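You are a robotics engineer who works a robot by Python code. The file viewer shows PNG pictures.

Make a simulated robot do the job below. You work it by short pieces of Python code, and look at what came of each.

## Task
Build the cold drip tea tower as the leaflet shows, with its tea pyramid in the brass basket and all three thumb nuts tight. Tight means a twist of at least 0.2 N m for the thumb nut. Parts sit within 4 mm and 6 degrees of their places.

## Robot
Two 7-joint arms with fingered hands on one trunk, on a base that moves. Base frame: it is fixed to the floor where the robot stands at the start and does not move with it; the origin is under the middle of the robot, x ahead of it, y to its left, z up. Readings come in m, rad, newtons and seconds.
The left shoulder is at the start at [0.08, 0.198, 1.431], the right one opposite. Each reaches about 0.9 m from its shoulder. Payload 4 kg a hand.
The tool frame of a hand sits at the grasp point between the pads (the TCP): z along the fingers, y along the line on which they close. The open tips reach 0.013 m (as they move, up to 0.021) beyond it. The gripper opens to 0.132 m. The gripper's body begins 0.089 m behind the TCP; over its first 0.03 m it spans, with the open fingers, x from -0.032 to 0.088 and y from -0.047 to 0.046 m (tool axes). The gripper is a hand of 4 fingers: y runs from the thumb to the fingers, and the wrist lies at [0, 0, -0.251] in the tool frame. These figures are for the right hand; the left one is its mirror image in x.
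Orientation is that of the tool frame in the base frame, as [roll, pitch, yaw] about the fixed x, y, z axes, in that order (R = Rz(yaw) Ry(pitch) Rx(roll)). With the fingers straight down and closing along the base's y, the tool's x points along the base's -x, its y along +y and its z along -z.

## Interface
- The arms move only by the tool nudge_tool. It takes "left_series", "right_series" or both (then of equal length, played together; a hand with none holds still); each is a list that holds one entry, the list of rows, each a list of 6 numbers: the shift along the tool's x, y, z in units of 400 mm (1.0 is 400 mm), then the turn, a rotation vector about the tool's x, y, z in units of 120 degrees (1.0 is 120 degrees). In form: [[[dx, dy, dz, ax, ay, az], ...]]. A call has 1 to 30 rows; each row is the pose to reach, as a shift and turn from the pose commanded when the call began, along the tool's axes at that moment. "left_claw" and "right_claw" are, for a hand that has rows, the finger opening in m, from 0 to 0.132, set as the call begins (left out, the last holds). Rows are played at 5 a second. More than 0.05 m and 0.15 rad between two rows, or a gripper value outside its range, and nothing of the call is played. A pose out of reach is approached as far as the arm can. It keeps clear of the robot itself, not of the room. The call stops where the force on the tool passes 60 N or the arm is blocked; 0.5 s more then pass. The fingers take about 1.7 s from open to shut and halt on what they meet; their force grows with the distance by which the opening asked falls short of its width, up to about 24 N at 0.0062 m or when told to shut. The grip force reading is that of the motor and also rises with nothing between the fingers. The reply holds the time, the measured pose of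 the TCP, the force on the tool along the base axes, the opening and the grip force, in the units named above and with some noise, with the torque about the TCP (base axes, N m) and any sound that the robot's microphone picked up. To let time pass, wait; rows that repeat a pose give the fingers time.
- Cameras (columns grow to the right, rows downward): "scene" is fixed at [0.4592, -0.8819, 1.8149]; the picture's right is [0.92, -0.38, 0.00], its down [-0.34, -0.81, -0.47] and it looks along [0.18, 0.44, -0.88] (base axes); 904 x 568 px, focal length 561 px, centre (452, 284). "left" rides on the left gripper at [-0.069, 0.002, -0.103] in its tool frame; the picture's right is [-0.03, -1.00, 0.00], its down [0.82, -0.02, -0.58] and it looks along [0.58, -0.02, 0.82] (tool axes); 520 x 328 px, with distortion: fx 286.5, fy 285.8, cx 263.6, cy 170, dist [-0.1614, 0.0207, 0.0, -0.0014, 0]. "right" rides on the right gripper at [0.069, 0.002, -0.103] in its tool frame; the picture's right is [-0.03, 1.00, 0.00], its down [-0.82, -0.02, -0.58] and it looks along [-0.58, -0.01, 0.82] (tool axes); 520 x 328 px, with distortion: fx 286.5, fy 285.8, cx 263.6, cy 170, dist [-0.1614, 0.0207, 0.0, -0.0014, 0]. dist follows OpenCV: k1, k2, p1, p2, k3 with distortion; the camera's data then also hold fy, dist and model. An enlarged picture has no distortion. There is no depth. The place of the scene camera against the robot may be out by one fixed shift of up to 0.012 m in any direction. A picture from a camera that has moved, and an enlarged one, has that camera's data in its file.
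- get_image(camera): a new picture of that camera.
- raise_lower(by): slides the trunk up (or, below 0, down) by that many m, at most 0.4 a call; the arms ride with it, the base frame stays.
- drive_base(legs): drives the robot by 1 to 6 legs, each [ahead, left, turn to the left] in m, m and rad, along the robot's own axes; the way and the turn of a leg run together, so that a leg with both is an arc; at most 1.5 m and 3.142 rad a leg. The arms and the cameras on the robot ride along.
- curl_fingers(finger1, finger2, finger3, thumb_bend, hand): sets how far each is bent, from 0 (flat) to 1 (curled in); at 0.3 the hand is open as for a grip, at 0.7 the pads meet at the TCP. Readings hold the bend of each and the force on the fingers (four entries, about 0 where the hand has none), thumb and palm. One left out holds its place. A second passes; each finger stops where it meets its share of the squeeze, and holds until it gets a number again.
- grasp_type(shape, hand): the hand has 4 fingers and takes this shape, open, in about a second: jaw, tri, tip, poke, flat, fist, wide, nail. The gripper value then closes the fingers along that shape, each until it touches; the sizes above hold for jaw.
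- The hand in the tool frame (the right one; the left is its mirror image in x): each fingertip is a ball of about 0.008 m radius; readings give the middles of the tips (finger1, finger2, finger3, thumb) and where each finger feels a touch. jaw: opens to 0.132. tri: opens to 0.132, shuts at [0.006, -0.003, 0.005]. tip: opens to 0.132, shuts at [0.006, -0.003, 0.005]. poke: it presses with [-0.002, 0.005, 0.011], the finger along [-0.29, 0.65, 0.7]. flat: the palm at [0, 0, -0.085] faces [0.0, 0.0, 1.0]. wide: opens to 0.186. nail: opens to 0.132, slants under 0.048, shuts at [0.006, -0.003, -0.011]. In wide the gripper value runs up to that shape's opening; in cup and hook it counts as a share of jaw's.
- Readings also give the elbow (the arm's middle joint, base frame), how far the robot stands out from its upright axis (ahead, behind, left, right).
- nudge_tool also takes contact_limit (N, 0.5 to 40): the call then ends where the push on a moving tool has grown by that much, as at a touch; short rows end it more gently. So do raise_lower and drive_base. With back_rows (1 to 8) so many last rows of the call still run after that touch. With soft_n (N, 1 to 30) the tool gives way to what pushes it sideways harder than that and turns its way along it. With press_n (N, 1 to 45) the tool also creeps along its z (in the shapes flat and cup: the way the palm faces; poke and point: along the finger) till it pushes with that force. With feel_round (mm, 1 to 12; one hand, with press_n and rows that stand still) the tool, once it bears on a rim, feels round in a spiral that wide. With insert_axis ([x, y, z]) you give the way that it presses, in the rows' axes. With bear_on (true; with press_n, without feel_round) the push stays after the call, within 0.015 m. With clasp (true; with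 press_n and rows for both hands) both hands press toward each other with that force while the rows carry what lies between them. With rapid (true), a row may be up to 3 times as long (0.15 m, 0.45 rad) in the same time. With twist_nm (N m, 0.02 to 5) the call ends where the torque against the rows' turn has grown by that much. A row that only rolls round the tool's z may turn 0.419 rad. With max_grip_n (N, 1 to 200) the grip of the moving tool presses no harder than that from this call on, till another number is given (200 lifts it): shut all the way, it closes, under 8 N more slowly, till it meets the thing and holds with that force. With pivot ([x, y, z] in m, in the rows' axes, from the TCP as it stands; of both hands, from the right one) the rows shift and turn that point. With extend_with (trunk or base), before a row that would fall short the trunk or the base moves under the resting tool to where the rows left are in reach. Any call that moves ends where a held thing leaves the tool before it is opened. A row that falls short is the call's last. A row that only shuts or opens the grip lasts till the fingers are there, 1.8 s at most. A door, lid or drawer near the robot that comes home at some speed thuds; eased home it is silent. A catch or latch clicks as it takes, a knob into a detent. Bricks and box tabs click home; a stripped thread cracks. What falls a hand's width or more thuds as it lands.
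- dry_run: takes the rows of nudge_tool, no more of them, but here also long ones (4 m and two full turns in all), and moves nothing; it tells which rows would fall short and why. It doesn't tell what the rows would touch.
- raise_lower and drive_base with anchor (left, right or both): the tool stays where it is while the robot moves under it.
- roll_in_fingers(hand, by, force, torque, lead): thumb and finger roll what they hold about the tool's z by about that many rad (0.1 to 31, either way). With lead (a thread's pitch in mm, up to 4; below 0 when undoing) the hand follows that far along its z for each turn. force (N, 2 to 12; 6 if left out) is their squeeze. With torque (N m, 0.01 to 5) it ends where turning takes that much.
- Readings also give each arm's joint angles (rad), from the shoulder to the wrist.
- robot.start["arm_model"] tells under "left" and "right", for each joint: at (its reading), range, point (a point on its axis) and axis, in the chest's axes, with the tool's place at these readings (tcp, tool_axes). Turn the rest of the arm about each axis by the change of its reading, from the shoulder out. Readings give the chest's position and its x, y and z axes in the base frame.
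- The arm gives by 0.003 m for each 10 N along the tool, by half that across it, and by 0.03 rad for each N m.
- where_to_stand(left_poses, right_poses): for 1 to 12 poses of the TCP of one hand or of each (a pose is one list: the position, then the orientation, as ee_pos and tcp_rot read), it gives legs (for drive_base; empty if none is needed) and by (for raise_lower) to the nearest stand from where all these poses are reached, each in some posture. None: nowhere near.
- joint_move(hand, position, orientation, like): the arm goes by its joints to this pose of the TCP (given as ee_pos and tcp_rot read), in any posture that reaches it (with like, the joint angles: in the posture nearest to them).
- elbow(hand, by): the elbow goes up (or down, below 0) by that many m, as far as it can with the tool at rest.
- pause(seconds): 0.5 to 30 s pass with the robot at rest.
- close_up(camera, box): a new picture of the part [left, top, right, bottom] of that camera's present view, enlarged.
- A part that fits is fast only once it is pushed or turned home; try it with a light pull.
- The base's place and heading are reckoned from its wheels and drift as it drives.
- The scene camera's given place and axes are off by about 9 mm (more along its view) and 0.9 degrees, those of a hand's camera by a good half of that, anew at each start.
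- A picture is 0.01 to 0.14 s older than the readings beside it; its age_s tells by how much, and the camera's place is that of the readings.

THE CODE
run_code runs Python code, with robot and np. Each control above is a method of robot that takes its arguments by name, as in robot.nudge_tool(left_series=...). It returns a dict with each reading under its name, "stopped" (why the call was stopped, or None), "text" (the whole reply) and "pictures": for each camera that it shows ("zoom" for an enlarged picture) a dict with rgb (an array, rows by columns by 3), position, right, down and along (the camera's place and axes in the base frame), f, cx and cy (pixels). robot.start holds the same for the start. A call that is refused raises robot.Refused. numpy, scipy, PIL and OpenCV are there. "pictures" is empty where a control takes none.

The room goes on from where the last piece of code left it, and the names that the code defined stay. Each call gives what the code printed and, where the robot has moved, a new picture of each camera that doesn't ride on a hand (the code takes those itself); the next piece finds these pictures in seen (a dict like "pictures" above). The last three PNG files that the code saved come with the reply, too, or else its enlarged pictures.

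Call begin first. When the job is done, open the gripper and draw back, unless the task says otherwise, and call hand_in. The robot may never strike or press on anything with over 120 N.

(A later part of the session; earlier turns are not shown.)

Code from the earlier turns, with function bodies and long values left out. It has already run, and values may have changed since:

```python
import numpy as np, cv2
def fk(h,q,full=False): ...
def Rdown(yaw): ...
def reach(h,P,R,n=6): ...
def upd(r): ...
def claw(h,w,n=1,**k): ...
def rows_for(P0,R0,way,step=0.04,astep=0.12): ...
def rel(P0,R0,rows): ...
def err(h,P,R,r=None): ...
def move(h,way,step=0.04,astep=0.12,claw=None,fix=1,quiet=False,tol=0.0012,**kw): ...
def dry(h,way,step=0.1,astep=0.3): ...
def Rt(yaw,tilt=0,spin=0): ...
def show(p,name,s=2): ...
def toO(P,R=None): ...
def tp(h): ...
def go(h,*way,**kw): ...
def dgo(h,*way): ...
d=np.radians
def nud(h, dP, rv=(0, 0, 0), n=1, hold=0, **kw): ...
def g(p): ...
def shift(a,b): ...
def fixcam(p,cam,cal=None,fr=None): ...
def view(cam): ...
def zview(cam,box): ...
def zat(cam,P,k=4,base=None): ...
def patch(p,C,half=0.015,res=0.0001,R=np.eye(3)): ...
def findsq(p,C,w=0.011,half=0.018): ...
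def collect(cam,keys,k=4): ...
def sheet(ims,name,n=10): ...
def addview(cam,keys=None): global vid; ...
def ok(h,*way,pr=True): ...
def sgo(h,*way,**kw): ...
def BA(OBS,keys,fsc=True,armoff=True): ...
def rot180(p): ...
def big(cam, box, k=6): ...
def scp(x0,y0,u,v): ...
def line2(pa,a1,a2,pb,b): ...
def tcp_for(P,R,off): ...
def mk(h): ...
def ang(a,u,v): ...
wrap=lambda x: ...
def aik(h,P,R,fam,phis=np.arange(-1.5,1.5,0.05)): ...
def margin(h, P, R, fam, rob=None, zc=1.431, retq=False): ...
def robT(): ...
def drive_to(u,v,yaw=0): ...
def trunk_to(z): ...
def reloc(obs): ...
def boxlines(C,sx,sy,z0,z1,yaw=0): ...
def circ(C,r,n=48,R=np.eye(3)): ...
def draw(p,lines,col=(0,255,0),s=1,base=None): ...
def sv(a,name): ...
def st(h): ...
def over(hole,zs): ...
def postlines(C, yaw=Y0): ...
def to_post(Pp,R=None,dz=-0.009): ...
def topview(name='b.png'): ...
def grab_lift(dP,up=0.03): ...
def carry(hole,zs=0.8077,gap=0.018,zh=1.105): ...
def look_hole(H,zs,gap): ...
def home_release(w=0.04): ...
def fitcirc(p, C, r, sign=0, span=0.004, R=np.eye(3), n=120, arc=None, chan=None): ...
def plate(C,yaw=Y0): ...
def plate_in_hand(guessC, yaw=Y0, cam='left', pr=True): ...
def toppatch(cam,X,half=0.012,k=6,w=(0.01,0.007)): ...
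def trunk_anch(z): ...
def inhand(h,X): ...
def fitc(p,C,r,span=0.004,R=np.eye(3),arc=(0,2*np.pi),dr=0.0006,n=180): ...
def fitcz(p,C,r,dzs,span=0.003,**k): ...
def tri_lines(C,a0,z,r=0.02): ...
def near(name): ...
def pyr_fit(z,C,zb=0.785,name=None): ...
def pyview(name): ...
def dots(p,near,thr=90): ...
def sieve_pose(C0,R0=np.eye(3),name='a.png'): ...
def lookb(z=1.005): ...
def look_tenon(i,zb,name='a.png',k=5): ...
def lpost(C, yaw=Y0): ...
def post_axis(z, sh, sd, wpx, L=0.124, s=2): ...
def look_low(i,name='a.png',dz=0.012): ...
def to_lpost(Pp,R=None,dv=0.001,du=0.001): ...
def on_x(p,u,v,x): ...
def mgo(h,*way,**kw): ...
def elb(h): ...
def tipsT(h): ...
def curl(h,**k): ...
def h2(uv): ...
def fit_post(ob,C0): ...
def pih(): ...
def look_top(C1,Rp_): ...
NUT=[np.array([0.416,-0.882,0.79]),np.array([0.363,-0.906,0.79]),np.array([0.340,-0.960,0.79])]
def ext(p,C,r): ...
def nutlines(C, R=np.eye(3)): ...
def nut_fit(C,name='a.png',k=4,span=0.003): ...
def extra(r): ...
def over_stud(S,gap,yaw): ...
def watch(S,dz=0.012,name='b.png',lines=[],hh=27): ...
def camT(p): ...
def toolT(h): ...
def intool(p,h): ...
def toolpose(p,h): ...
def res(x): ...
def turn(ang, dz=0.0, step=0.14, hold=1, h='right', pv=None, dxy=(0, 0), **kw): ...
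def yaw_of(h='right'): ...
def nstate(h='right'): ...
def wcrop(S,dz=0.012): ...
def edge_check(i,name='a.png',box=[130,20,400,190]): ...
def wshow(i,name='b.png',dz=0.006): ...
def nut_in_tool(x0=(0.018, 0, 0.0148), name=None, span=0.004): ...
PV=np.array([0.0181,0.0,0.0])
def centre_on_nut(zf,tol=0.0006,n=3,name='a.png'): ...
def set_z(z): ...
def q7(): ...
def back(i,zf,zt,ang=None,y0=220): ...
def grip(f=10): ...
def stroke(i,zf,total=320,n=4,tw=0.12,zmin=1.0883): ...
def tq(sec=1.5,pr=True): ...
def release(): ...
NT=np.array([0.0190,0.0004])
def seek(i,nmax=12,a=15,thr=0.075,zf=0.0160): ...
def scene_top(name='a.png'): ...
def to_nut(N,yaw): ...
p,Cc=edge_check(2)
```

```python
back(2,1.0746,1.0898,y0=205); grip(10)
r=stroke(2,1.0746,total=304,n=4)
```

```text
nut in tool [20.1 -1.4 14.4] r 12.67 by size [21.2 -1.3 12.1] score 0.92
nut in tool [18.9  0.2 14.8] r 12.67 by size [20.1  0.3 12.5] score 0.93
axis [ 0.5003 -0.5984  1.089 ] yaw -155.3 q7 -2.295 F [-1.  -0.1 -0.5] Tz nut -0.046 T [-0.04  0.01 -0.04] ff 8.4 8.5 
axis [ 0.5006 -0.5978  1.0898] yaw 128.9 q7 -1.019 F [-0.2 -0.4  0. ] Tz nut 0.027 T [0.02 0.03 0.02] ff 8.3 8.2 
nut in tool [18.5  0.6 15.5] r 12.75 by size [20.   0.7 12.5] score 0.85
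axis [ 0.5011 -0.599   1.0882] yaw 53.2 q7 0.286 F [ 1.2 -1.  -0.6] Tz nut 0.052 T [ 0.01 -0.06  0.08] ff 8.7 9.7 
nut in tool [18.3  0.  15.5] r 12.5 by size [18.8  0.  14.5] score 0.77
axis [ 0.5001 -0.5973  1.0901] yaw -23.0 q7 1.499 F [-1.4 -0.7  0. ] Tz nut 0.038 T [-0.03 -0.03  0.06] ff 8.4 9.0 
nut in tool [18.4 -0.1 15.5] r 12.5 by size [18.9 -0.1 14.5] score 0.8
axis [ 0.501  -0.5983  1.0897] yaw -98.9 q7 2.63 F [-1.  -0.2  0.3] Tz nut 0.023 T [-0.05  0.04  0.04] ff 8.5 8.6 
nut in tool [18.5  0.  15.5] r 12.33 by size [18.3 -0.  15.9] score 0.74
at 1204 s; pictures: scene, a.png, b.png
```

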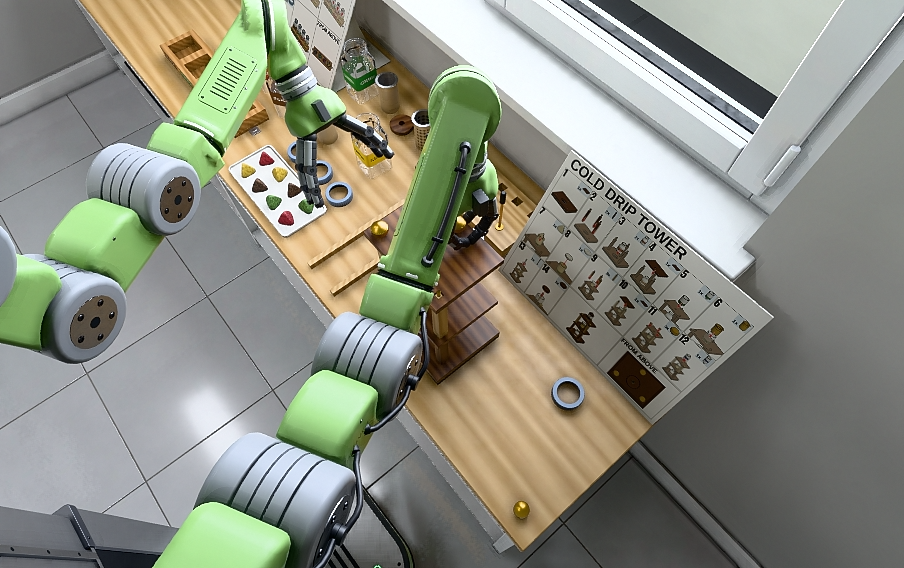

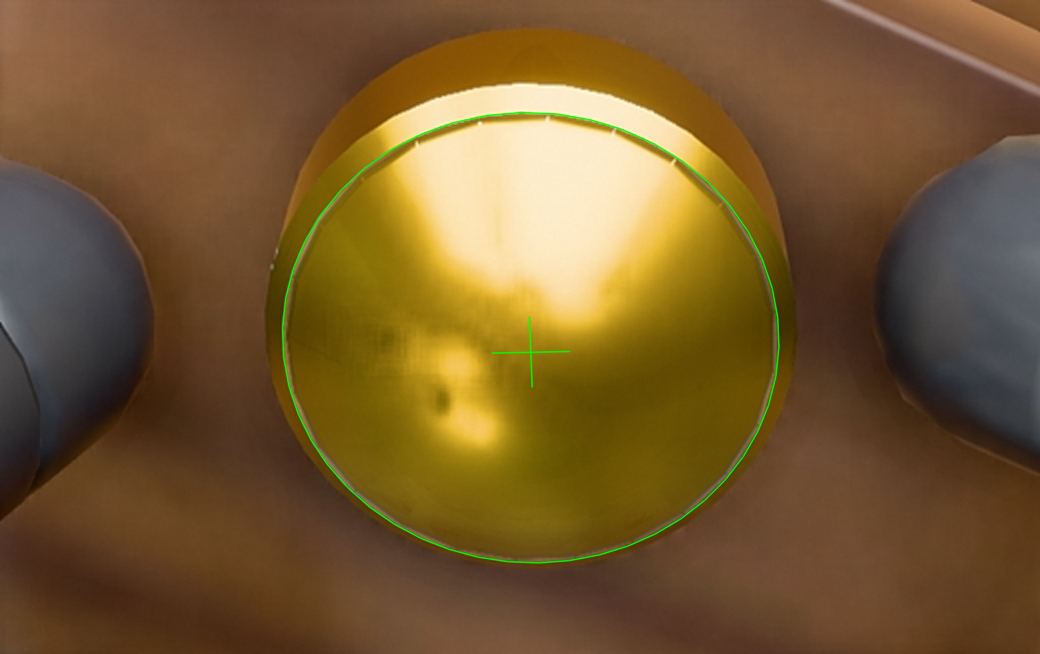

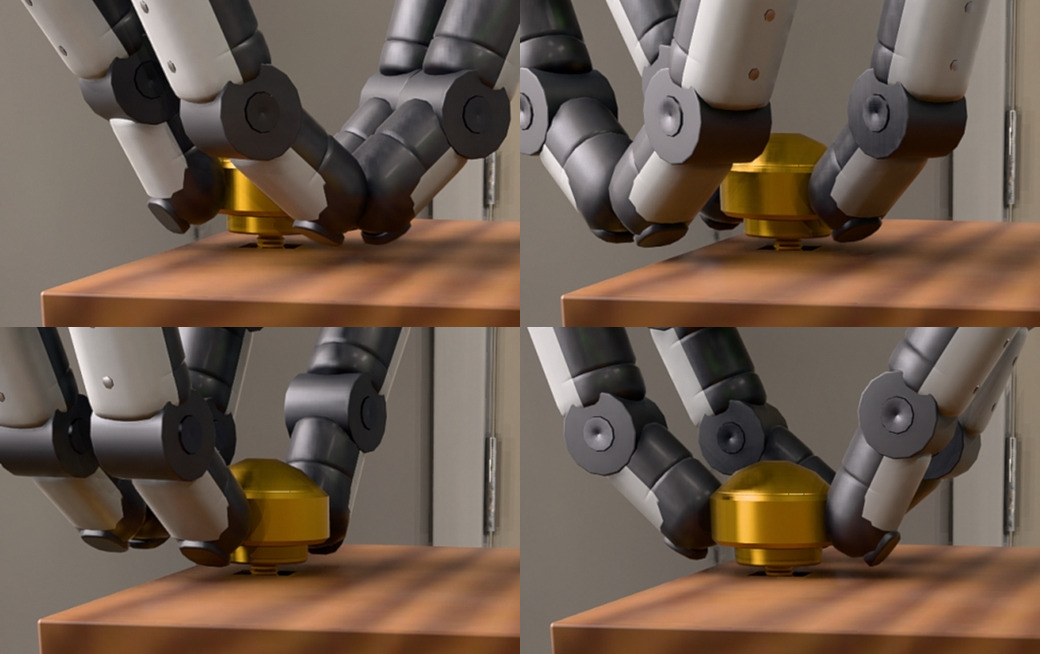

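```python
back(2,1.0738,1.0892,y0=205); grip(10)
r=stroke(2,1.0738,total=304,n=4)
```

```text
nut in tool [19.2  1.5 14.9] r 12.67 by size [20.4  1.6 12.6] score 0.91
nut in tool [18.2  0.2 15.7] r 12.33 by size [18.   0.2 16.1] score 0.85
nut in tool [18.2  0.3 15.8] r 12.33 by size [18.   0.3 16.2] score 0.84
axis [ 0.4987 -0.598   1.089 ] yaw -155.2 q7 -2.302 F [-0.9 -0.2 -0.4] Tz nut 0.027 T [-0.04  0.02  0.03] ff 8.4 8.5 
axis [ 0.4992 -0.5992  1.0893] yaw 128.8 q7 -1.023 F [ 0.7 -0.1  1.2] Tz nut 0.021 T [0.02 0.02 0.03] ff 8.7 9.1 
nut in tool [19.8  0.8 15.5] r 12.67 by size [20.9  0.9 13.2] score 0.83
axis [ 0.501  -0.5984  1.0889] yaw 52.7 q7 0.286 F [ 0.7 -0.3 -0.2] Tz nut 0.016 T [-0.01  0.    0.03] ff 8.4 9.7 
nut in tool [19.7  0.6 15.5] r 13.0 by size [22.1  0.8 10.6] score 0.76
axis [ 0.4998 -0.5983  1.0882] yaw -23.2 q7 1.501 F [ 1.8 -1.6  2.4] Tz nut 0.006 T [-0.03  0.04  0.02] ff 8.6 9.5 
nut in tool [19.4  0.6 15.5] r 12.5 by size [19.9  0.6 14.5] score 0.78
axis [ 0.4986 -0.599   1.0889] yaw -99.4 q7 2.628 F [-0.6 -0.3  1.7] Tz nut 0.01 T [0.06 0.02 0.02] ff 8.6 9.2 
nut in tool [19.6  1.  15.5] r 12.33 by size [19.4  1.  15.9] score 0.78
at 1237 s; pictures: scene, a.png, b.png
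```

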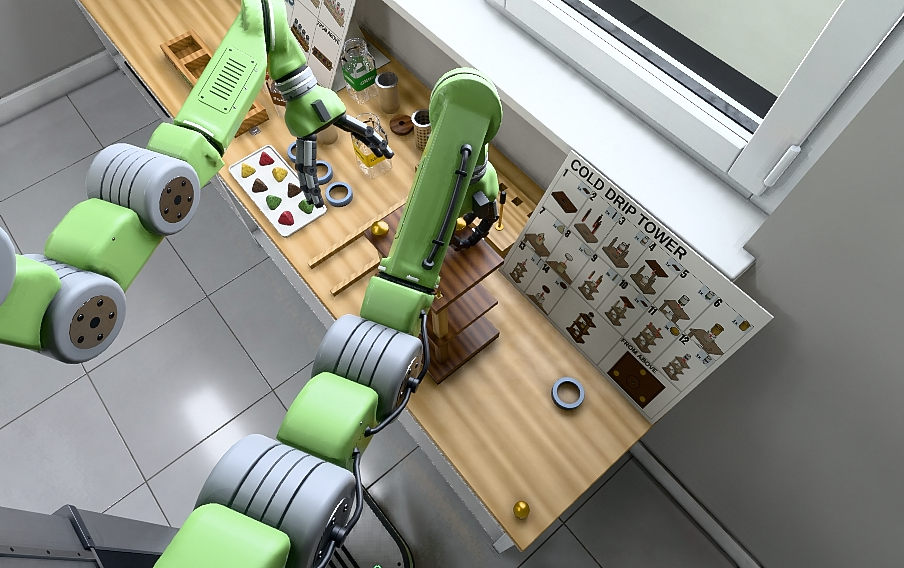

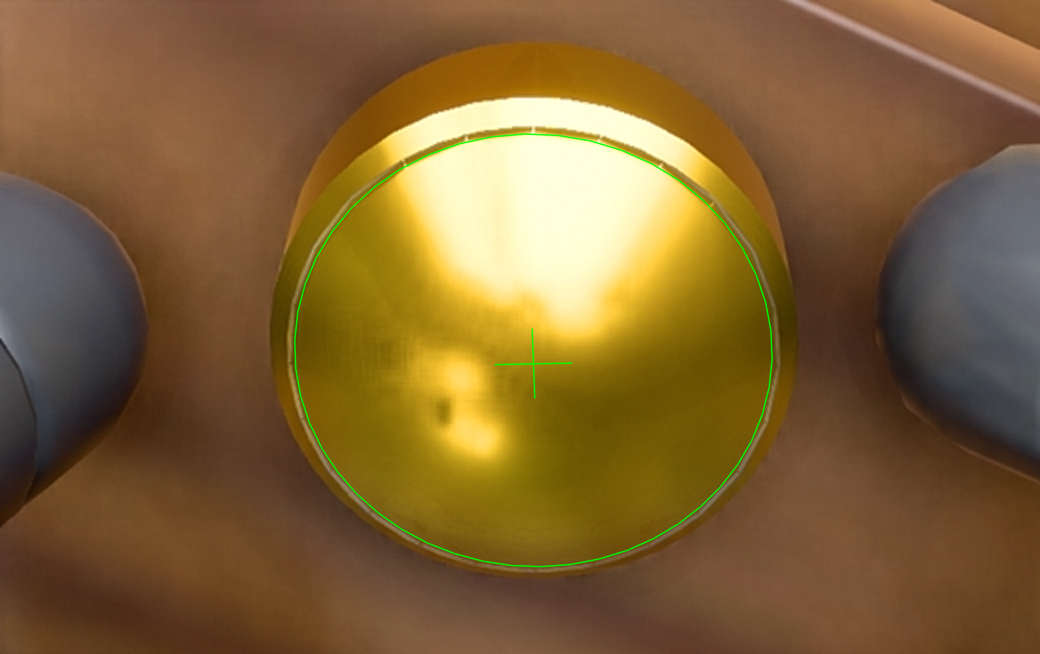

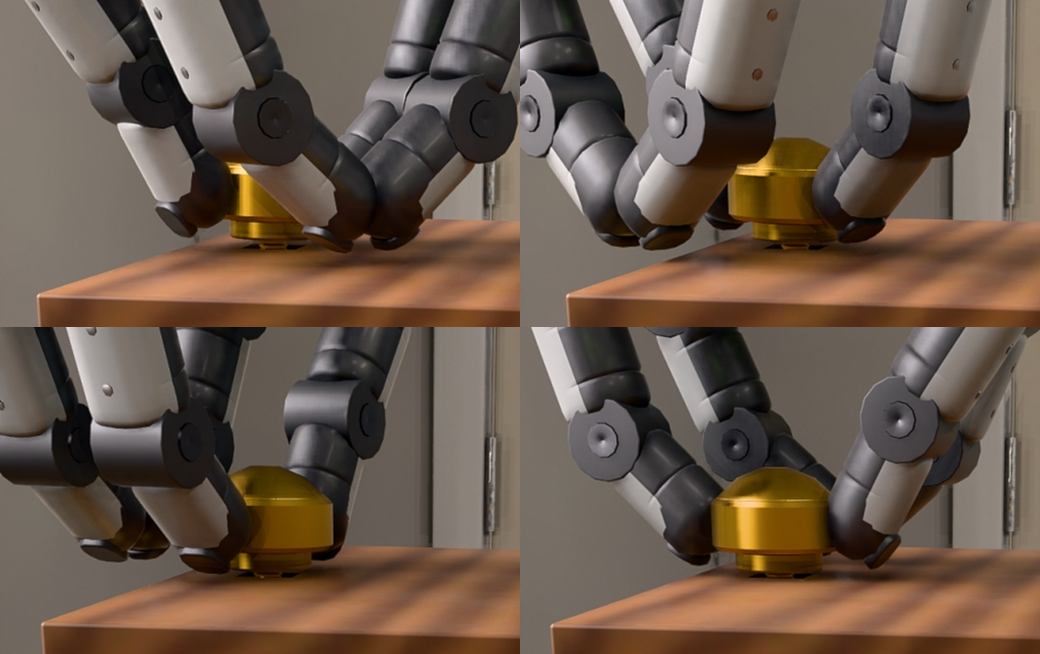

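```python
back(2,1.0730,1.0888,y0=205); grip(10)
z=wshow(2,'c.png',dz=0.003)
r=stroke(2,1.0730,total=152,n=2)
if not r['stopped']: print(seek(2))
z=wshow(2,'b.png',dz=0.003)
```

```text
nut in tool [20.1  0.1 15.8] r 12.67 by size [21.2  0.2 13.5] score 0.88
nut in tool [19.9 -0.3 16. ] r 12.67 by size [21.  -0.2 13.6] score 0.85
nut in tool [17.9  0.5 16.1] r 12.67 by size [19.1  0.6 13.7] score 0.88
axis [ 0.5003 -0.5973  1.0895] yaw -155.1 q7 -2.293 F [ 0.4  0.2 -0.5] Tz nut 0.03 T [ 0.   -0.02  0.03] ff 8.7 8.7 
axis [ 0.5002 -0.5979  1.0893] yaw 129.2 q7 -1.011 F [1.3 0.8 0.2] Tz nut -0.008 T [0.03 0.   0.02] ff 8.7 8.5 
nut in tool [19.1  0.2 15.5] r 12.5 by size [19.6  0.2 14.5] score 0.8
axis [ 0.5005 -0.5978  1.0887] yaw 53.1 q7 0.3 F [ 0.8 -1.   0.8] Tz nut 0.027 T [ 0.01 -0.01  0.05] ff 8.4 9.6 
nut in tool [19.2  0.2 15.5] r 12.33 by size [19.   0.2 15.9] score 0.75
yaw 38.2 axis [ 0.5021 -0.5966  1.0883] F [ 0.43 -0.97  1.7 ] T [-0.035  0.022  0.06 ] Tz nut 0.041 ff 8.7 9.8 
nut in tool [18.7  0.1 16. ] r 12.5 by size [19.2  0.1 15. ] score 0.82
yaw 23.3 axis [ 0.501  -0.5978  1.0877] F [ 0.87 -0.9   2.5 ] T [-0.058  0.05   0.06 ] Tz nut 0.039 ff 8.7 10.0 
nut in tool [18.6  0.1 16. ] r 12.5 by size [19.1  0.1 15. ] score 0.85
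yaw 7.9 axis [ 0.5006 -0.5981  1.0879] F [ 0.95 -1.66  2.8 ] T [-0.023  0.028  0.06 ] Tz nut 0.028 ff 8.6 9.9 
nut in tool [18.6  0.1 16. ] r 12.5 by size [19.1  0.1 15. ] score 0.86
yaw -6.6 axis [ 0.4993 -0.5984  1.0877] F [ 0.23 -0.28  0.3 ] T [-0.041  0.002 -0.01 ] Tz nut -0.015 ff 8.3 9.5 
nut in tool [18.7  0.1 16. ] r 12.5 by size [19.2  0.1 15. ] score 0.83
yaw -21.8 axis [ 0.5005 -0.5975  1.0879] F [ 0.39 -0.44 -0.7 ] T [-0.006 -0.019  0.04 ] Tz nut 0.035 ff 9.1 9.7 
nut in tool [19.2  0.3 16. ] r 12.5 by size [19.7  0.3 15. ] score 0.77
yaw -36.7 axis [ 0.499  -0.5978  1.0876] F [ 0.64 -0.62 -0.2 ] T [0.038 0.02  0.04 ] Tz nut 0.038 ff 9.3 9.7 
nut in tool [19.1  0.4 16. ] r 12.5 by size [19.6  0.4 15. ] score 0.73
yaw -51.7 axis [ 0.4988 -0.5983  1.0885] F [-0.78 -0.8  -0.1 ] T [-0.022 -0.035  0.02 ] Tz nut -0.0 ff 8.6 8.9 
nut in tool [18.8  0.1 16. ] r 12.33 by size [18.6  0.1 16.4] score 0.73
yaw -66.9 axis [ 0.5002 -0.5976  1.0887] F [ 0.3  -1.04 -0.3 ] T [-0.035 -0.01   0.05 ] Tz nut 0.048 ff 8.6 8.8 
nut in tool [18.8  0.1 16. ] r 12.33 by size [18.6  0.1 16.4] score 0.73
yaw -81.6 axis [ 0.4996 -0.5971  1.0901] F [ 0.75 -1.28 -1.  ] T [-0.032 -0.001  0.01 ] Tz nut 0.02 ff 8.5 8.7 
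nut in tool [18.8  0.1 16. ] r 12.33 by size [18.6  0.1 16.4] score 0.78
yaw -96.6 axis [ 0.5002 -0.5965  1.0889] F [-0.4  -0.61  1.  ] T [-0.085 -0.005  0.07 ] Tz nut 0.064 ff 8.8 9.1 
nut in tool [19.2  0.3 16. ] r 12.33 by size [19.   0.3 16.4] score 0.77
yaw -111.7 axis [ 0.5005 -0.5967  1.088 ] F [-0.13  0.25  0.5 ] T [-0.07   0.011  0.03 ] Tz nut 0.026 ff 9.1 9.0 
nut in tool [19.1  0.3 16. ] r 12.67 by size [20.3  0.4 13.6] score 0.76
wrist end
end
at 1287 s; pictures: scene, c.png, a.png, b.png
```

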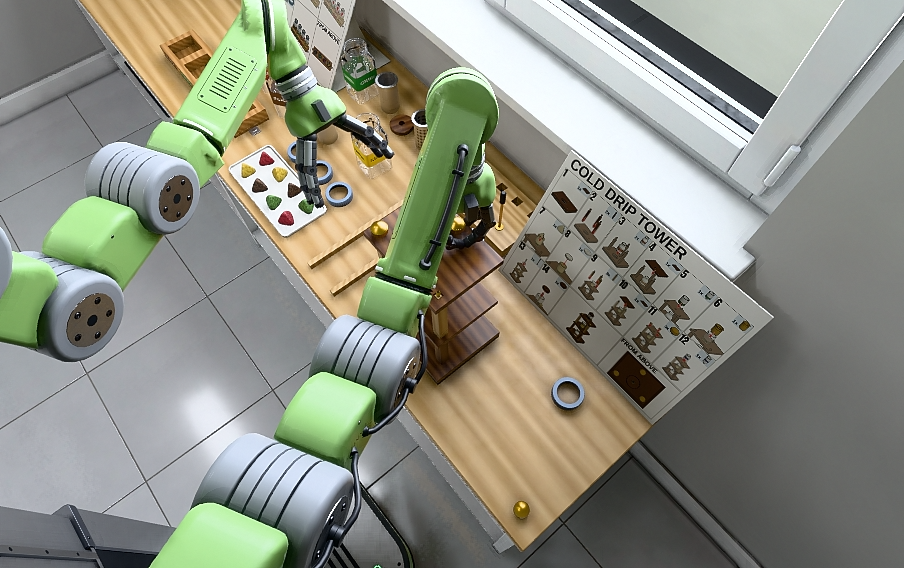

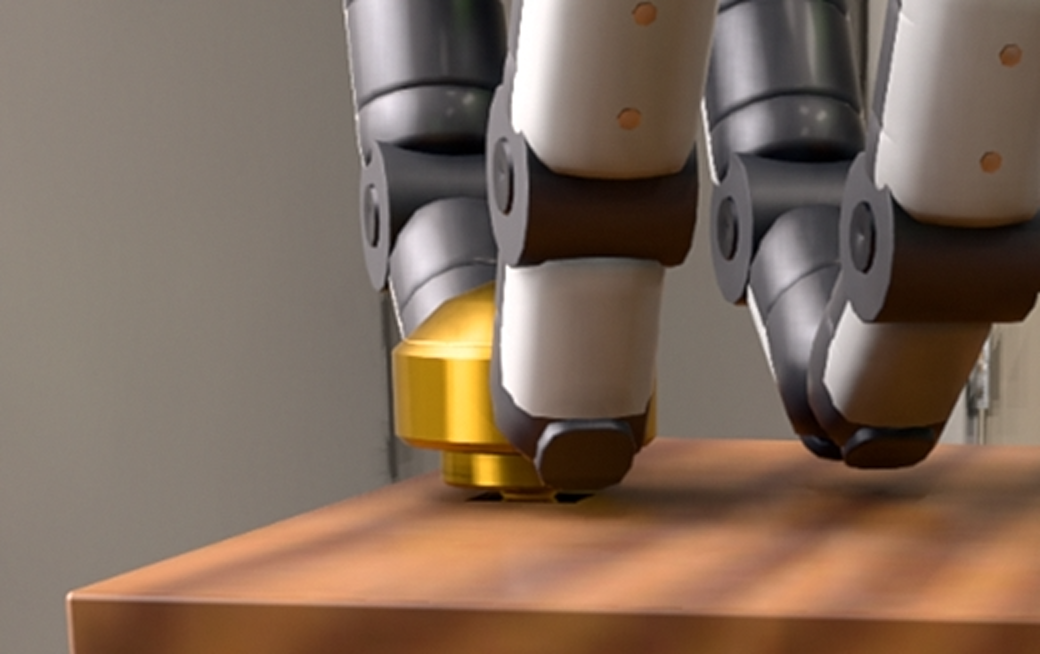

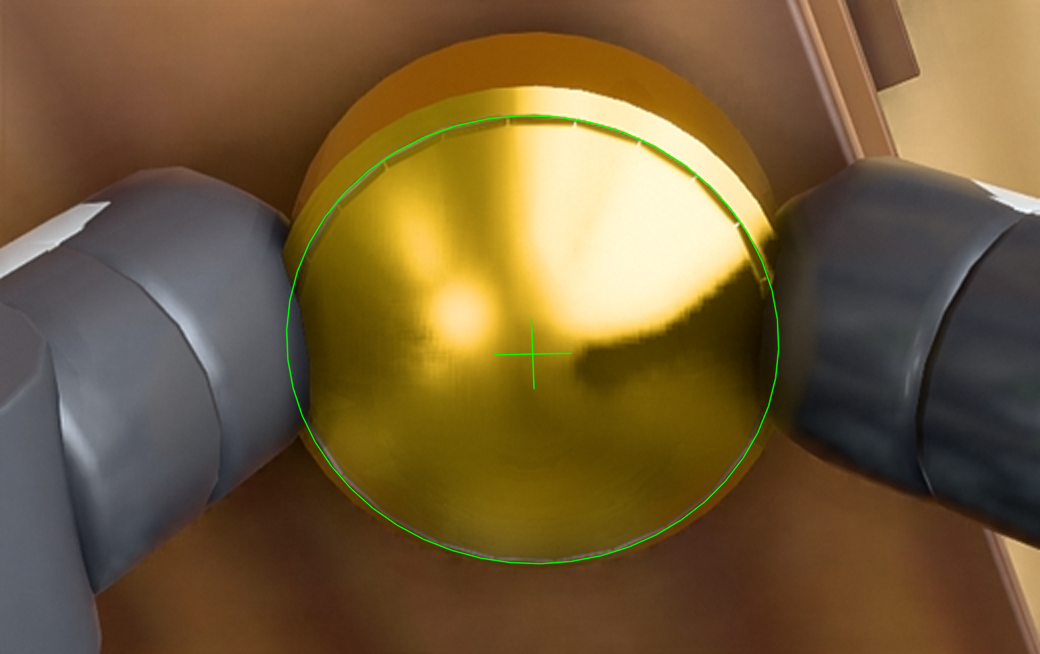

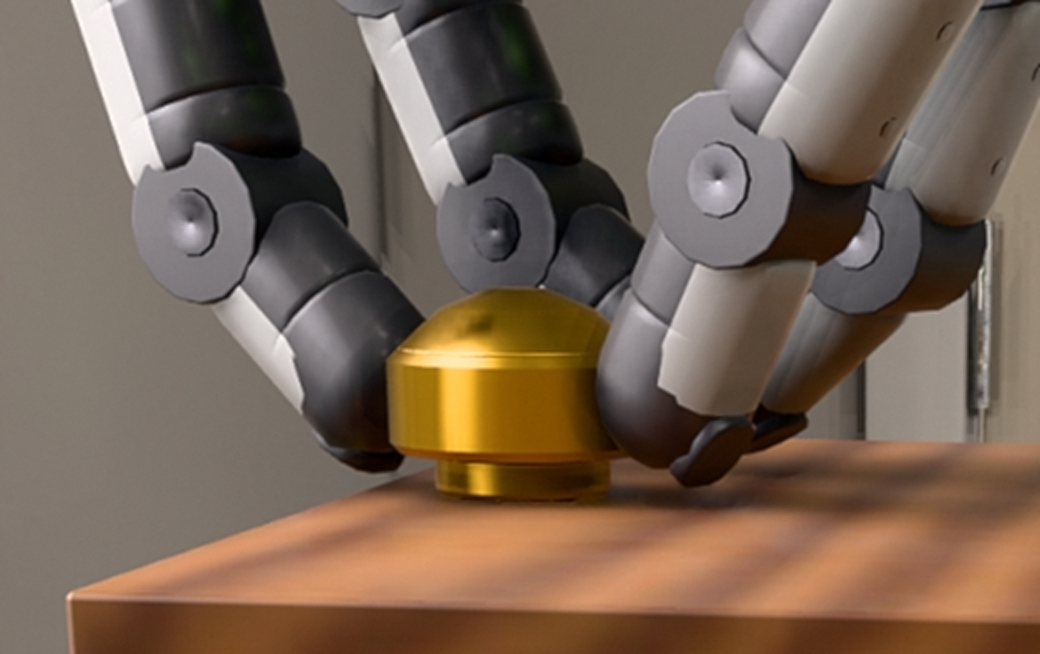

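```python
back(2,1.0724,1.0886,y0=205); grip(10)
print(seek(2,nmax=18))
z=wshow(2,'b.png',dz=0.003)
```

```text
nut in tool [19.5  0.5 16.7] r 12.67 by size [20.7  0.6 14.3] score 0.92
axis [ 0.4993 -0.5978  1.0889] yaw -155.3 q7 -2.297 F [0.7 0.2 0.2] Tz nut 0.022 T [-0.    0.06  0.02] ff 8.3 8.4 
yaw -170.1 axis [ 0.5002 -0.5984  1.0895] F [-0.96  0.62  0.5 ] T [0.047 0.017 0.05 ] Tz nut 0.036 ff 8.4 8.8 
nut in tool [19.5  0.3 16. ] r 12.67 by size [20.7  0.4 13.6] score 0.83
yaw 174.8 axis [ 0.4995 -0.5971  1.0903] F [0.47 0.17 0.4 ] T [0.044 0.039 0.03 ] Tz nut 0.026 ff 8.7 8.5 
nut in tool [19.6  0.3 16. ] r 12.5 by size [20.1  0.3 15. ] score 0.82
yaw 160.1 axis [ 0.4986 -0.5985  1.0898] F [1.13 0.59 0.5 ] T [ 0.007 -0.013  0.05 ] Tz nut 0.033 ff 8.9 8.7 
nut in tool [19.6  0.4 16. ] r 12.67 by size [20.7  0.5 13.6] score 0.8
yaw 144.8 axis [ 0.5006 -0.5969  1.0881] F [0.62 0.64 0.2 ] T [-0.013 -0.007  0.07 ] Tz nut 0.054 ff 8.6 8.7 
nut in tool [19.6  0.4 16. ] r 12.67 by size [20.7  0.5 13.6] score 0.83
yaw 129.9 axis [ 0.4977 -0.5985  1.0878] F [ 0.77 -0.87  0.4 ] T [ 0.051 -0.005  0.03 ] Tz nut 0.029 ff 8.5 8.6 
nut in tool [19.6  0.3 16. ] r 12.5 by size [20.1  0.3 15. ] score 0.79
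yaw 114.8 axis [ 0.5011 -0.5978  1.0888] F [ 0.45 -0.56 -0.1 ] T [-0.025 -0.013  0.03 ] Tz nut 0.027 ff 8.7 8.9 
nut in tool [19.7  0.4 16. ] r 12.67 by size [20.8  0.5 13.6] score 0.74
yaw 99.8 axis [ 0.4991 -0.5984  1.0885] F [ 1.34 -0.42  0.4 ] T [-0.041 -0.029  0.07 ] Tz nut 0.047 ff 8.5 9.1 
nut in tool [19.7  0.3 16. ] r 12.25 by size [19.2  0.3 17.1] score 0.73
yaw 85.0 axis [ 0.5003 -0.5972  1.0883] F [ 0.77 -0.87  0.4 ] T [-0.019 -0.026  0.03 ] Tz nut 0.015 ff 8.5 9.3 
nut in tool [19.7  0.2 16. ] r 12.67 by size [20.8  0.3 13.6] score 0.7
yaw 70.2 axis [ 0.5006 -0.5971  1.0887] F [ 0.33 -0.63  0.3 ] T [-0.006 -0.019  0.06 ] Tz nut 0.051 ff 8.5 9.6 
nut in tool [19.7  0.2 16. ] r 12.67 by size [20.8  0.3 13.6] score 0.73
yaw 55.1 axis [ 0.5004 -0.5968  1.0897] F [ 0.95 -0.3   1.6 ] T [-0.029  0.009  0.05 ] Tz nut 0.033 ff 8.5 9.7 
nut in tool [19.6  0.1 16. ] r 12.33 by size [19.4  0.1 16.4] score 0.71
yaw 40.2 axis [ 0.5011 -0.5981  1.0883] F [ 1.14 -0.04  2.8 ] T [-0.032 -0.001  0.09 ] Tz nut 0.076 ff 8.7 10.1 
nut in tool [19.4  0.  16. ] r 12.75 by size [20.9  0.1 13. ] score 0.78
seat
at 1327 s; pictures: scene, a.png, b.png
```

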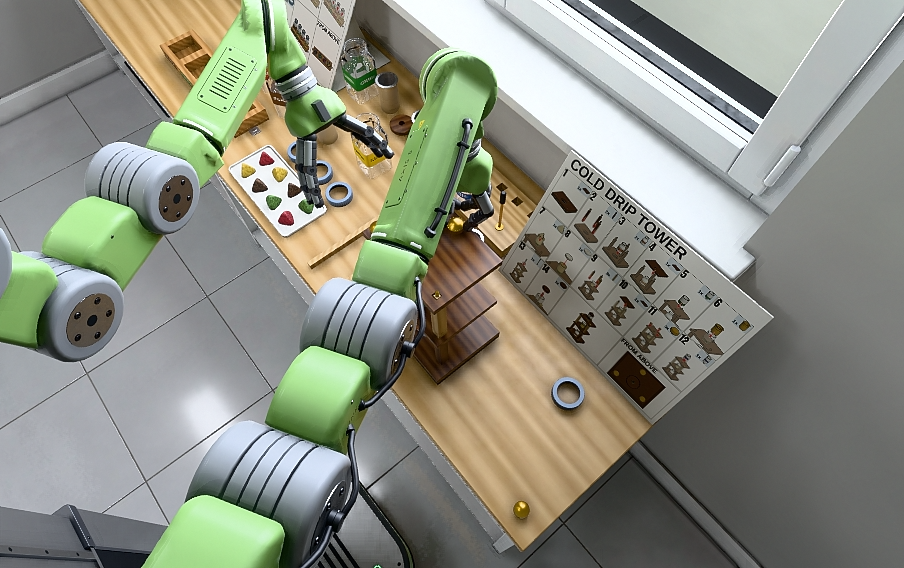

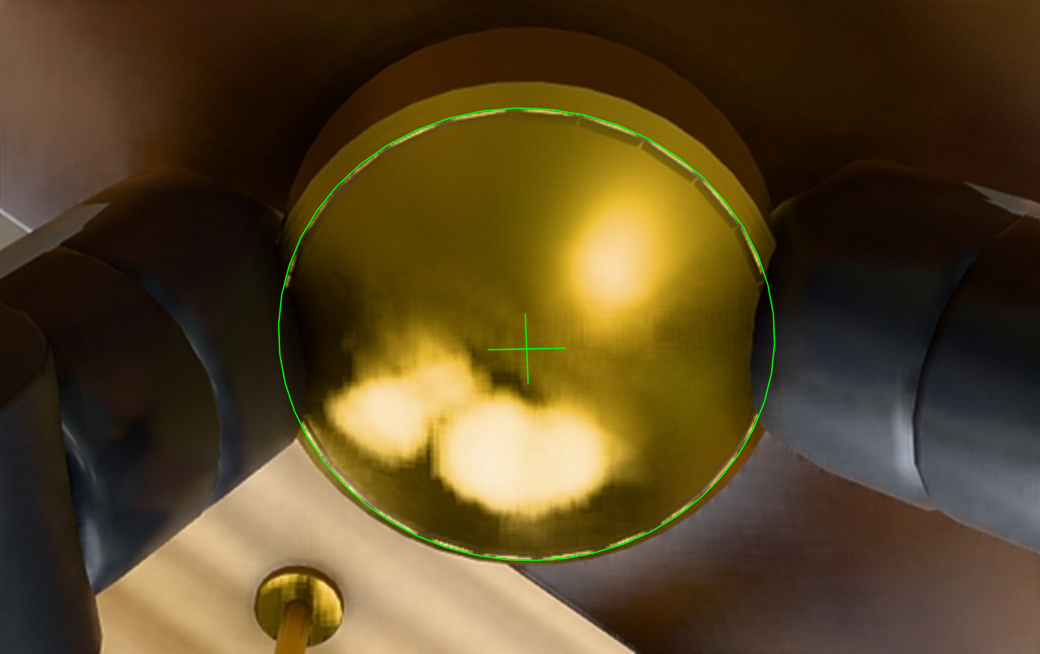

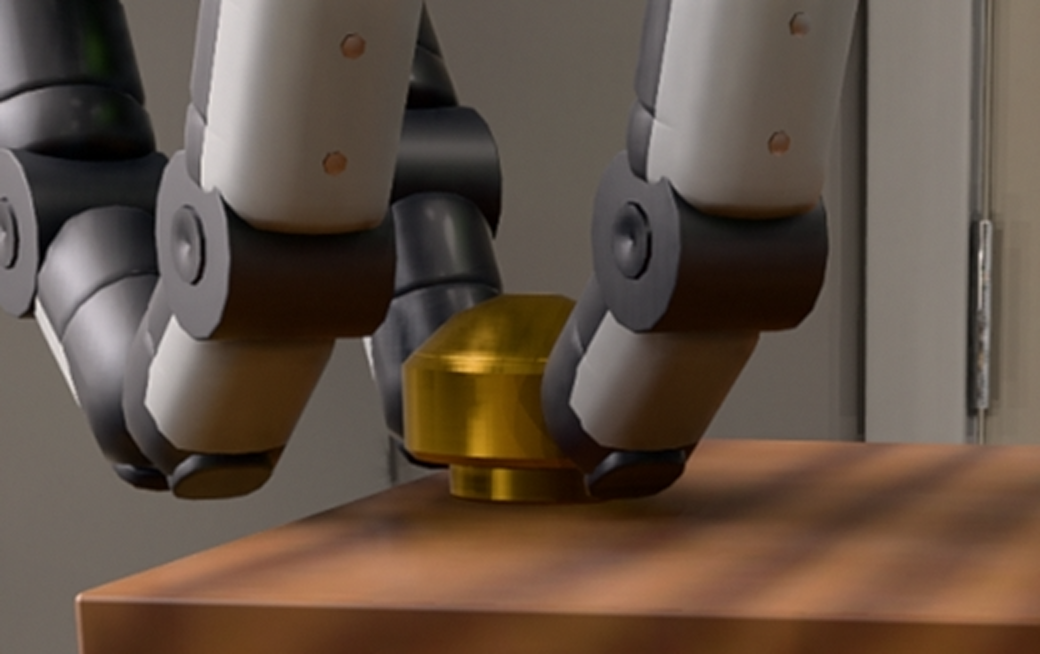

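```python
print(seek(2,nmax=4,a=10,thr=0.095))
z=wshow(2,'b.png',dz=0.003)
```

```text
yaw 30.1 axis [ 0.4991 -0.5992  1.0868] F [ 0.29 -0.09  3.1 ] T [-0.048  0.015  0.07 ] Tz nut 0.066 ff 8.8 10.5 
nut in tool [19.3  0.  16. ] r 12.5 by size [19.8  0.  15. ] score 0.8
yaw 20.1 axis [ 0.499  -0.598   1.0881] F [ 0.48 -1.83 -0.1 ] T [-0.025 -0.013  0.05 ] Tz nut 0.016 ff 9.1 10.3 
nut in tool [19.5  0.1 16. ] r 12.33 by size [19.3  0.1 16.4] score 0.77
yaw 10.1 axis [ 0.5004 -0.5973  1.0881] F [ 0.94 -1.34  0.5 ] T [-0.029  0.009  0.08 ] Tz nut 0.053 ff 9.1 10.2 
nut in tool [19.5  0.1 16. ] r 12.33 by size [19.3  0.1 16.4] score 0.79
yaw 0.1 axis [ 0.5001 -0.5979  1.089 ] F [ 0.33 -0.94 -0.1 ] T [-0.013 -0.007  0.04 ] Tz nut 0.023 ff 9.3 10.3 
nut in tool [19.4  0.1 16. ] r 12.33 by size [19.2  0.1 16.4] score 0.79
None
at 1335 s; pictures: scene, a.png, b.png
```

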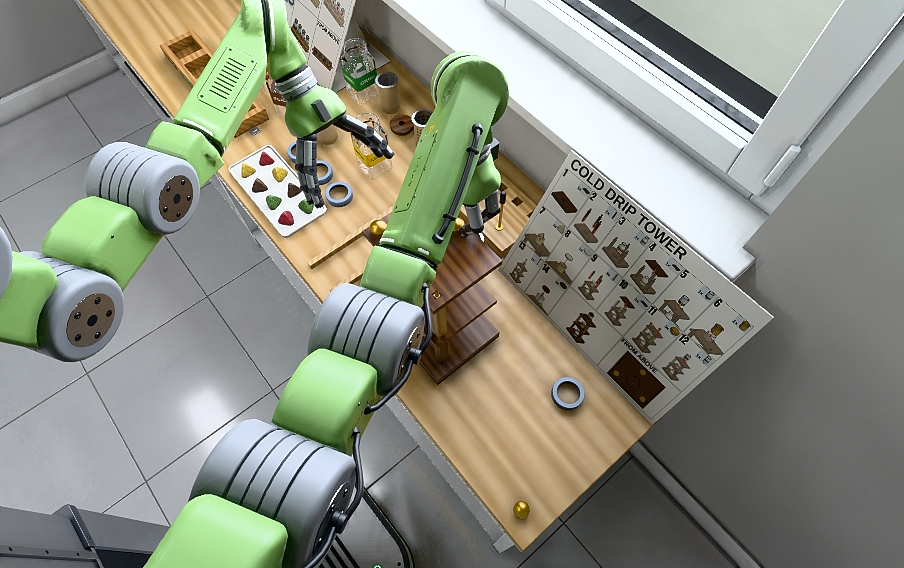

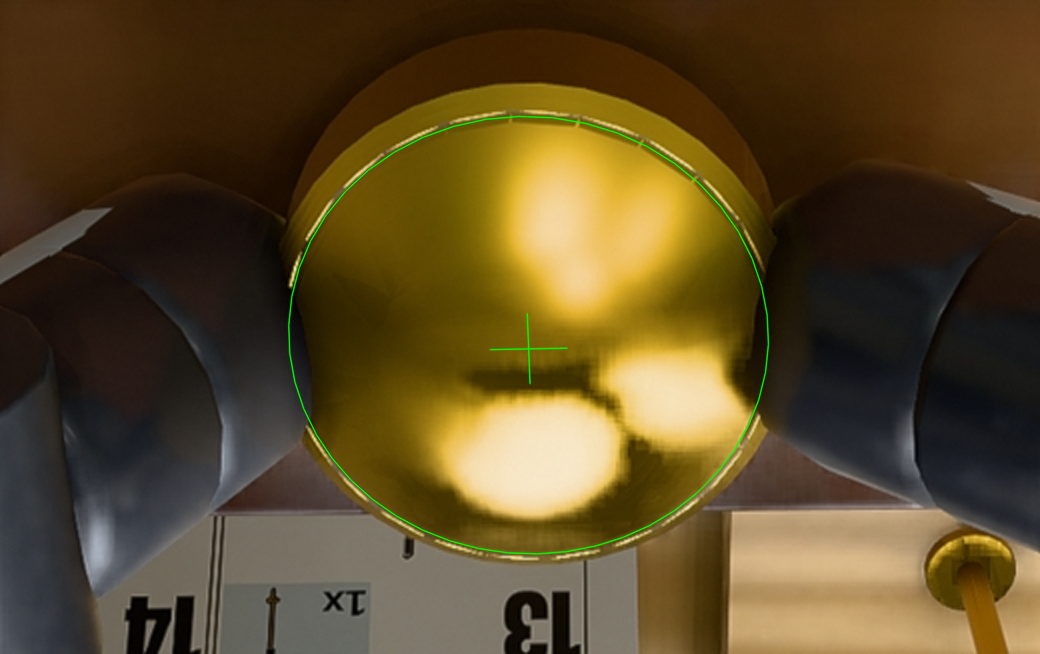

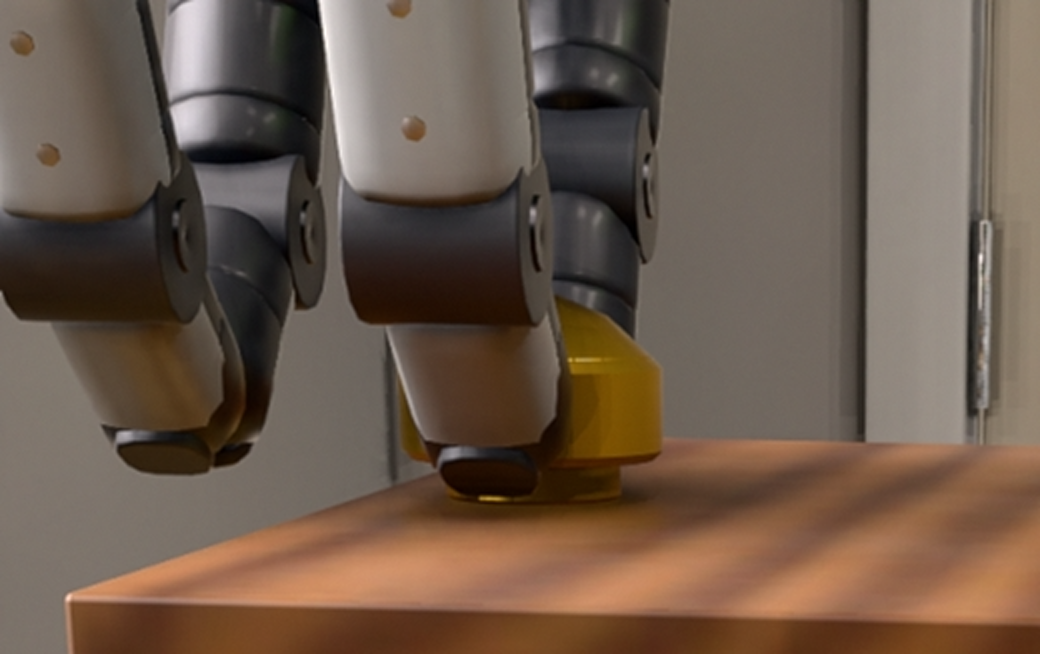

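```python
print(seek(2,nmax=8,a=15,thr=0.085))
z=wshow(2,'b.png',dz=0.003)
```

```text
yaw -14.8 axis [ 0.4996 -0.5981  1.0874] F [ 0.43 -1.29  1.  ] T [0.006 0.019 0.11 ] Tz nut 0.089 ff 9.6 10.6 
nut in tool [19.3  0.1 16. ] r 12.33 by size [19.1  0.1 16.4] score 0.78
seat
at 1338 s; pictures: scene, a.png, b.png
```

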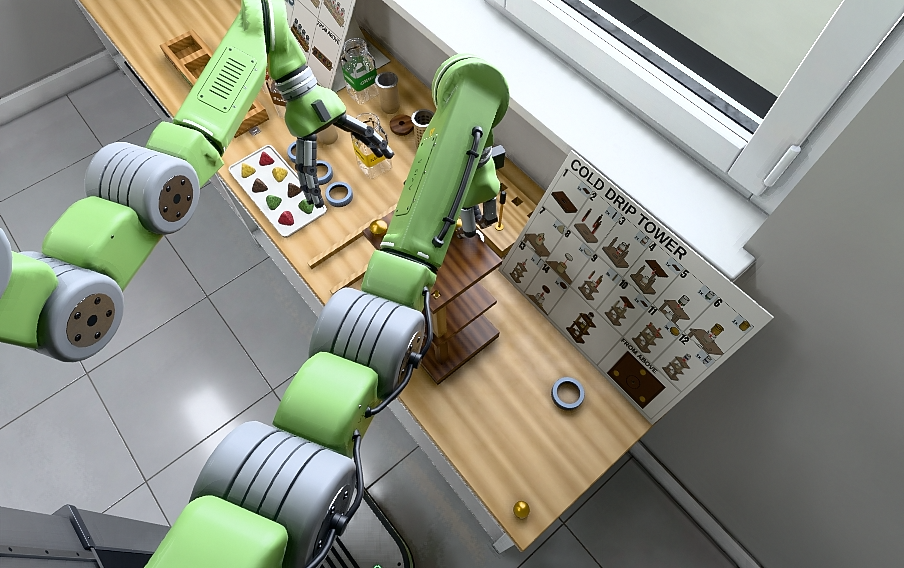

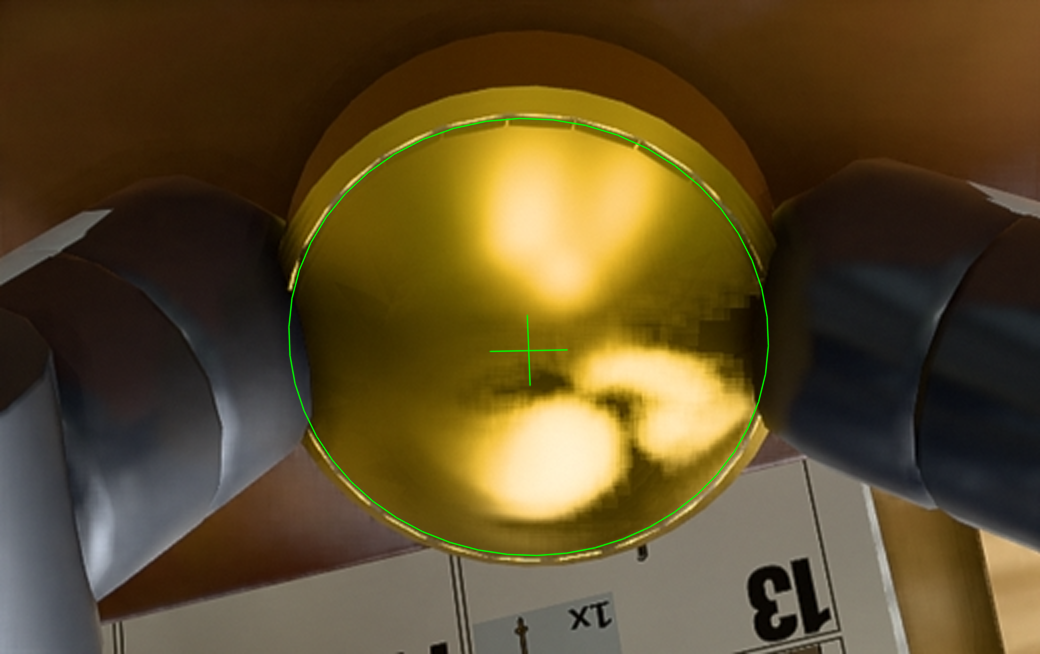

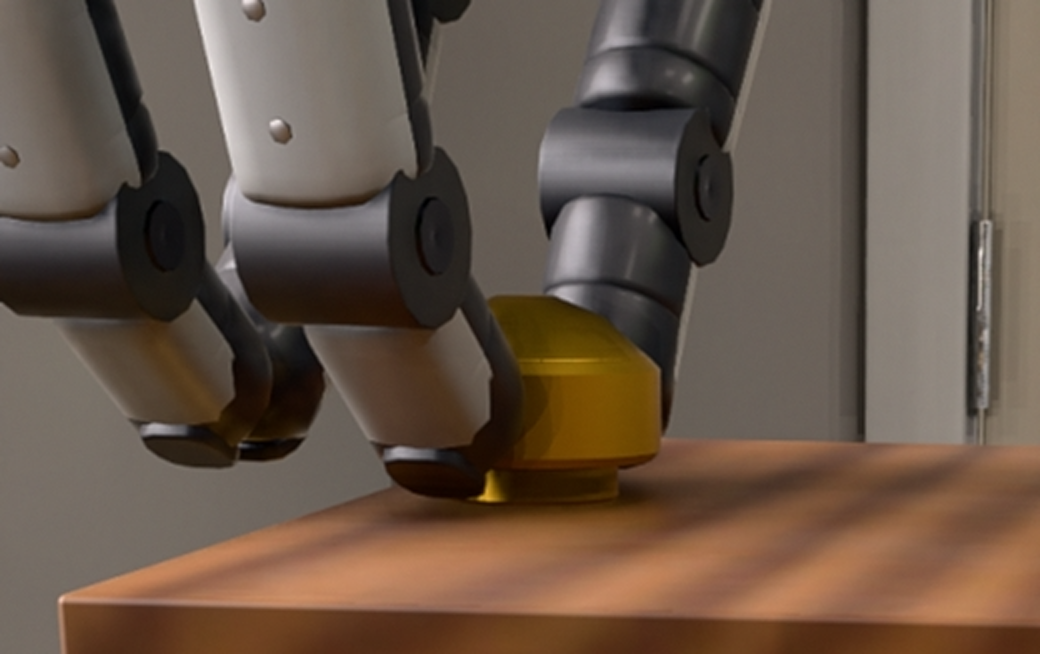

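```python
release(); nud('right',[0,0,0.002]); 
print(NUT)
nud('right',[0,0,0.04],n=4,contact_limit=5)
N=np.array(NUT[2])+[0.002,0,0]
for yaw in (45,67,90,110):
    R=Rt(d(yaw),0); print(yaw, margin('right',np.array([N[0],N[1],0.797])-R@PV,R,1,robT(),1.42))
z=wshow(2,'b.png',dz=0.003)
```

```text
[array([ 0.416, -0.882,  0.79 ]), array([ 0.363, -0.906,  0.79 ]), array([ 0.34, -0.96,  0.79])]
45 0.32506007187635655
67 0.32503911840447364
90 0.3250355632747497
110 0.32504907624504975
at 1342 s; pictures: scene, b.png
```

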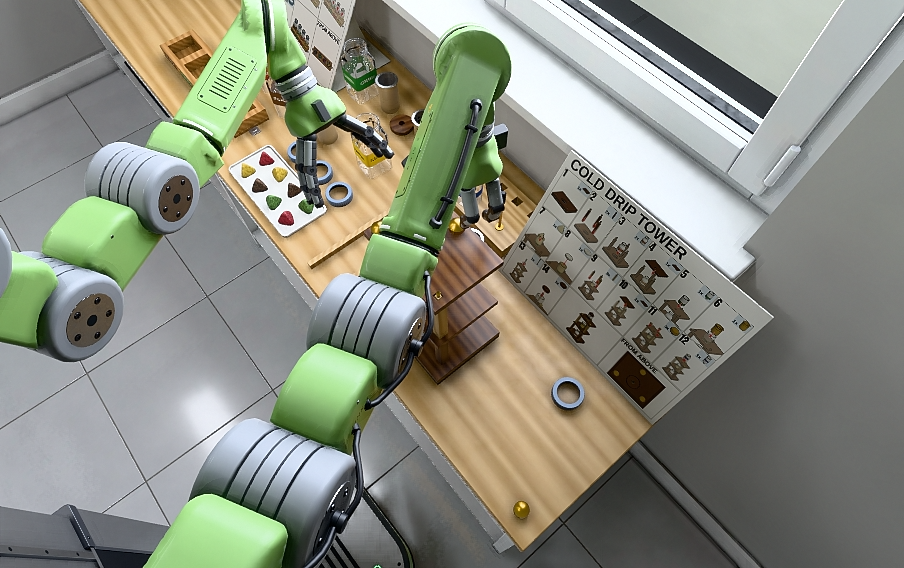

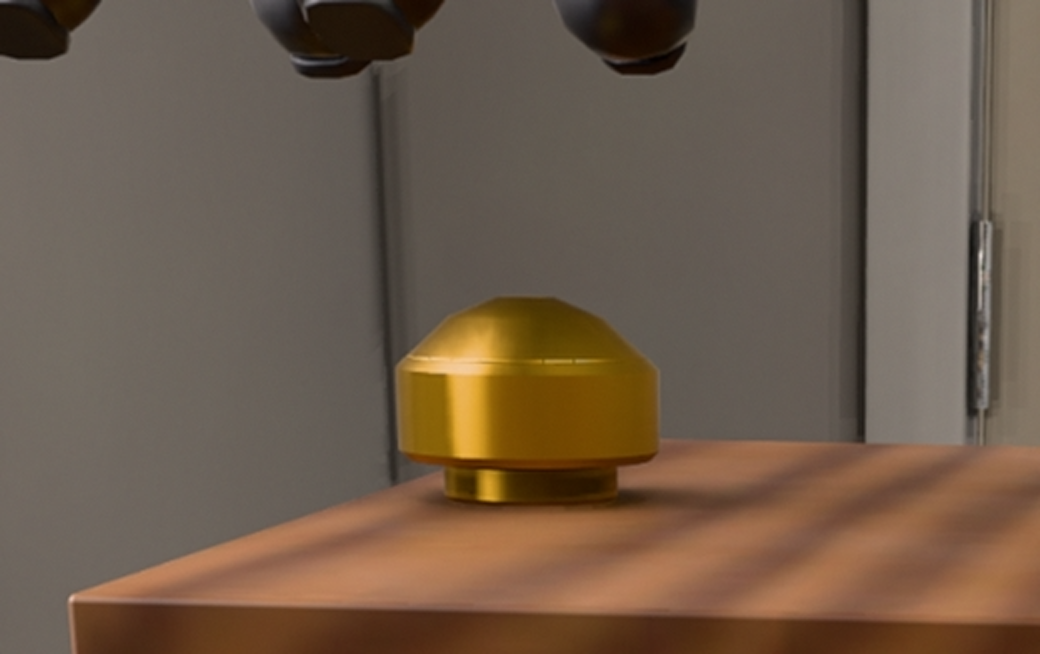

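```python
nud('right',[0,0,-0.0],n=1)
yaw=67; R=Rt(d(yaw),0); y=yaw_of()
mgo('right',np.array([0.47,-0.70,1.135]),(np.array([0.46,-0.81,1.12]),Rt(d(30),0)),(np.array([0.44,-0.87,1.0]),R),np.array([0.42,-0.90,0.90]),np.array([N[0],N[1],0.85])-R@PV,np.array([N[0],N[1],0.815])-R@PV,step=0.03,claw=0.040)
X,z=nut_in_tool((0.0188,0,tp('right')[0][2]-0.780),'c.png',span=0.006); e=X[:2]-NT; print(e)
```

```text
right at [ 0.3477 -0.9428  0.8135] err mm [ 1.4 -0.6  1.5] deg [0.1 0.1 0.1] F [-0.3 -0.1 -0.1] w 0.0413
nut in tool [20.8 -0.9 33.5] r 12.17 by size [19.9 -1.  35.6] score 0.86
[ 0.0018 -0.0013]
at 1351 s; pictures: scene, c.png
```

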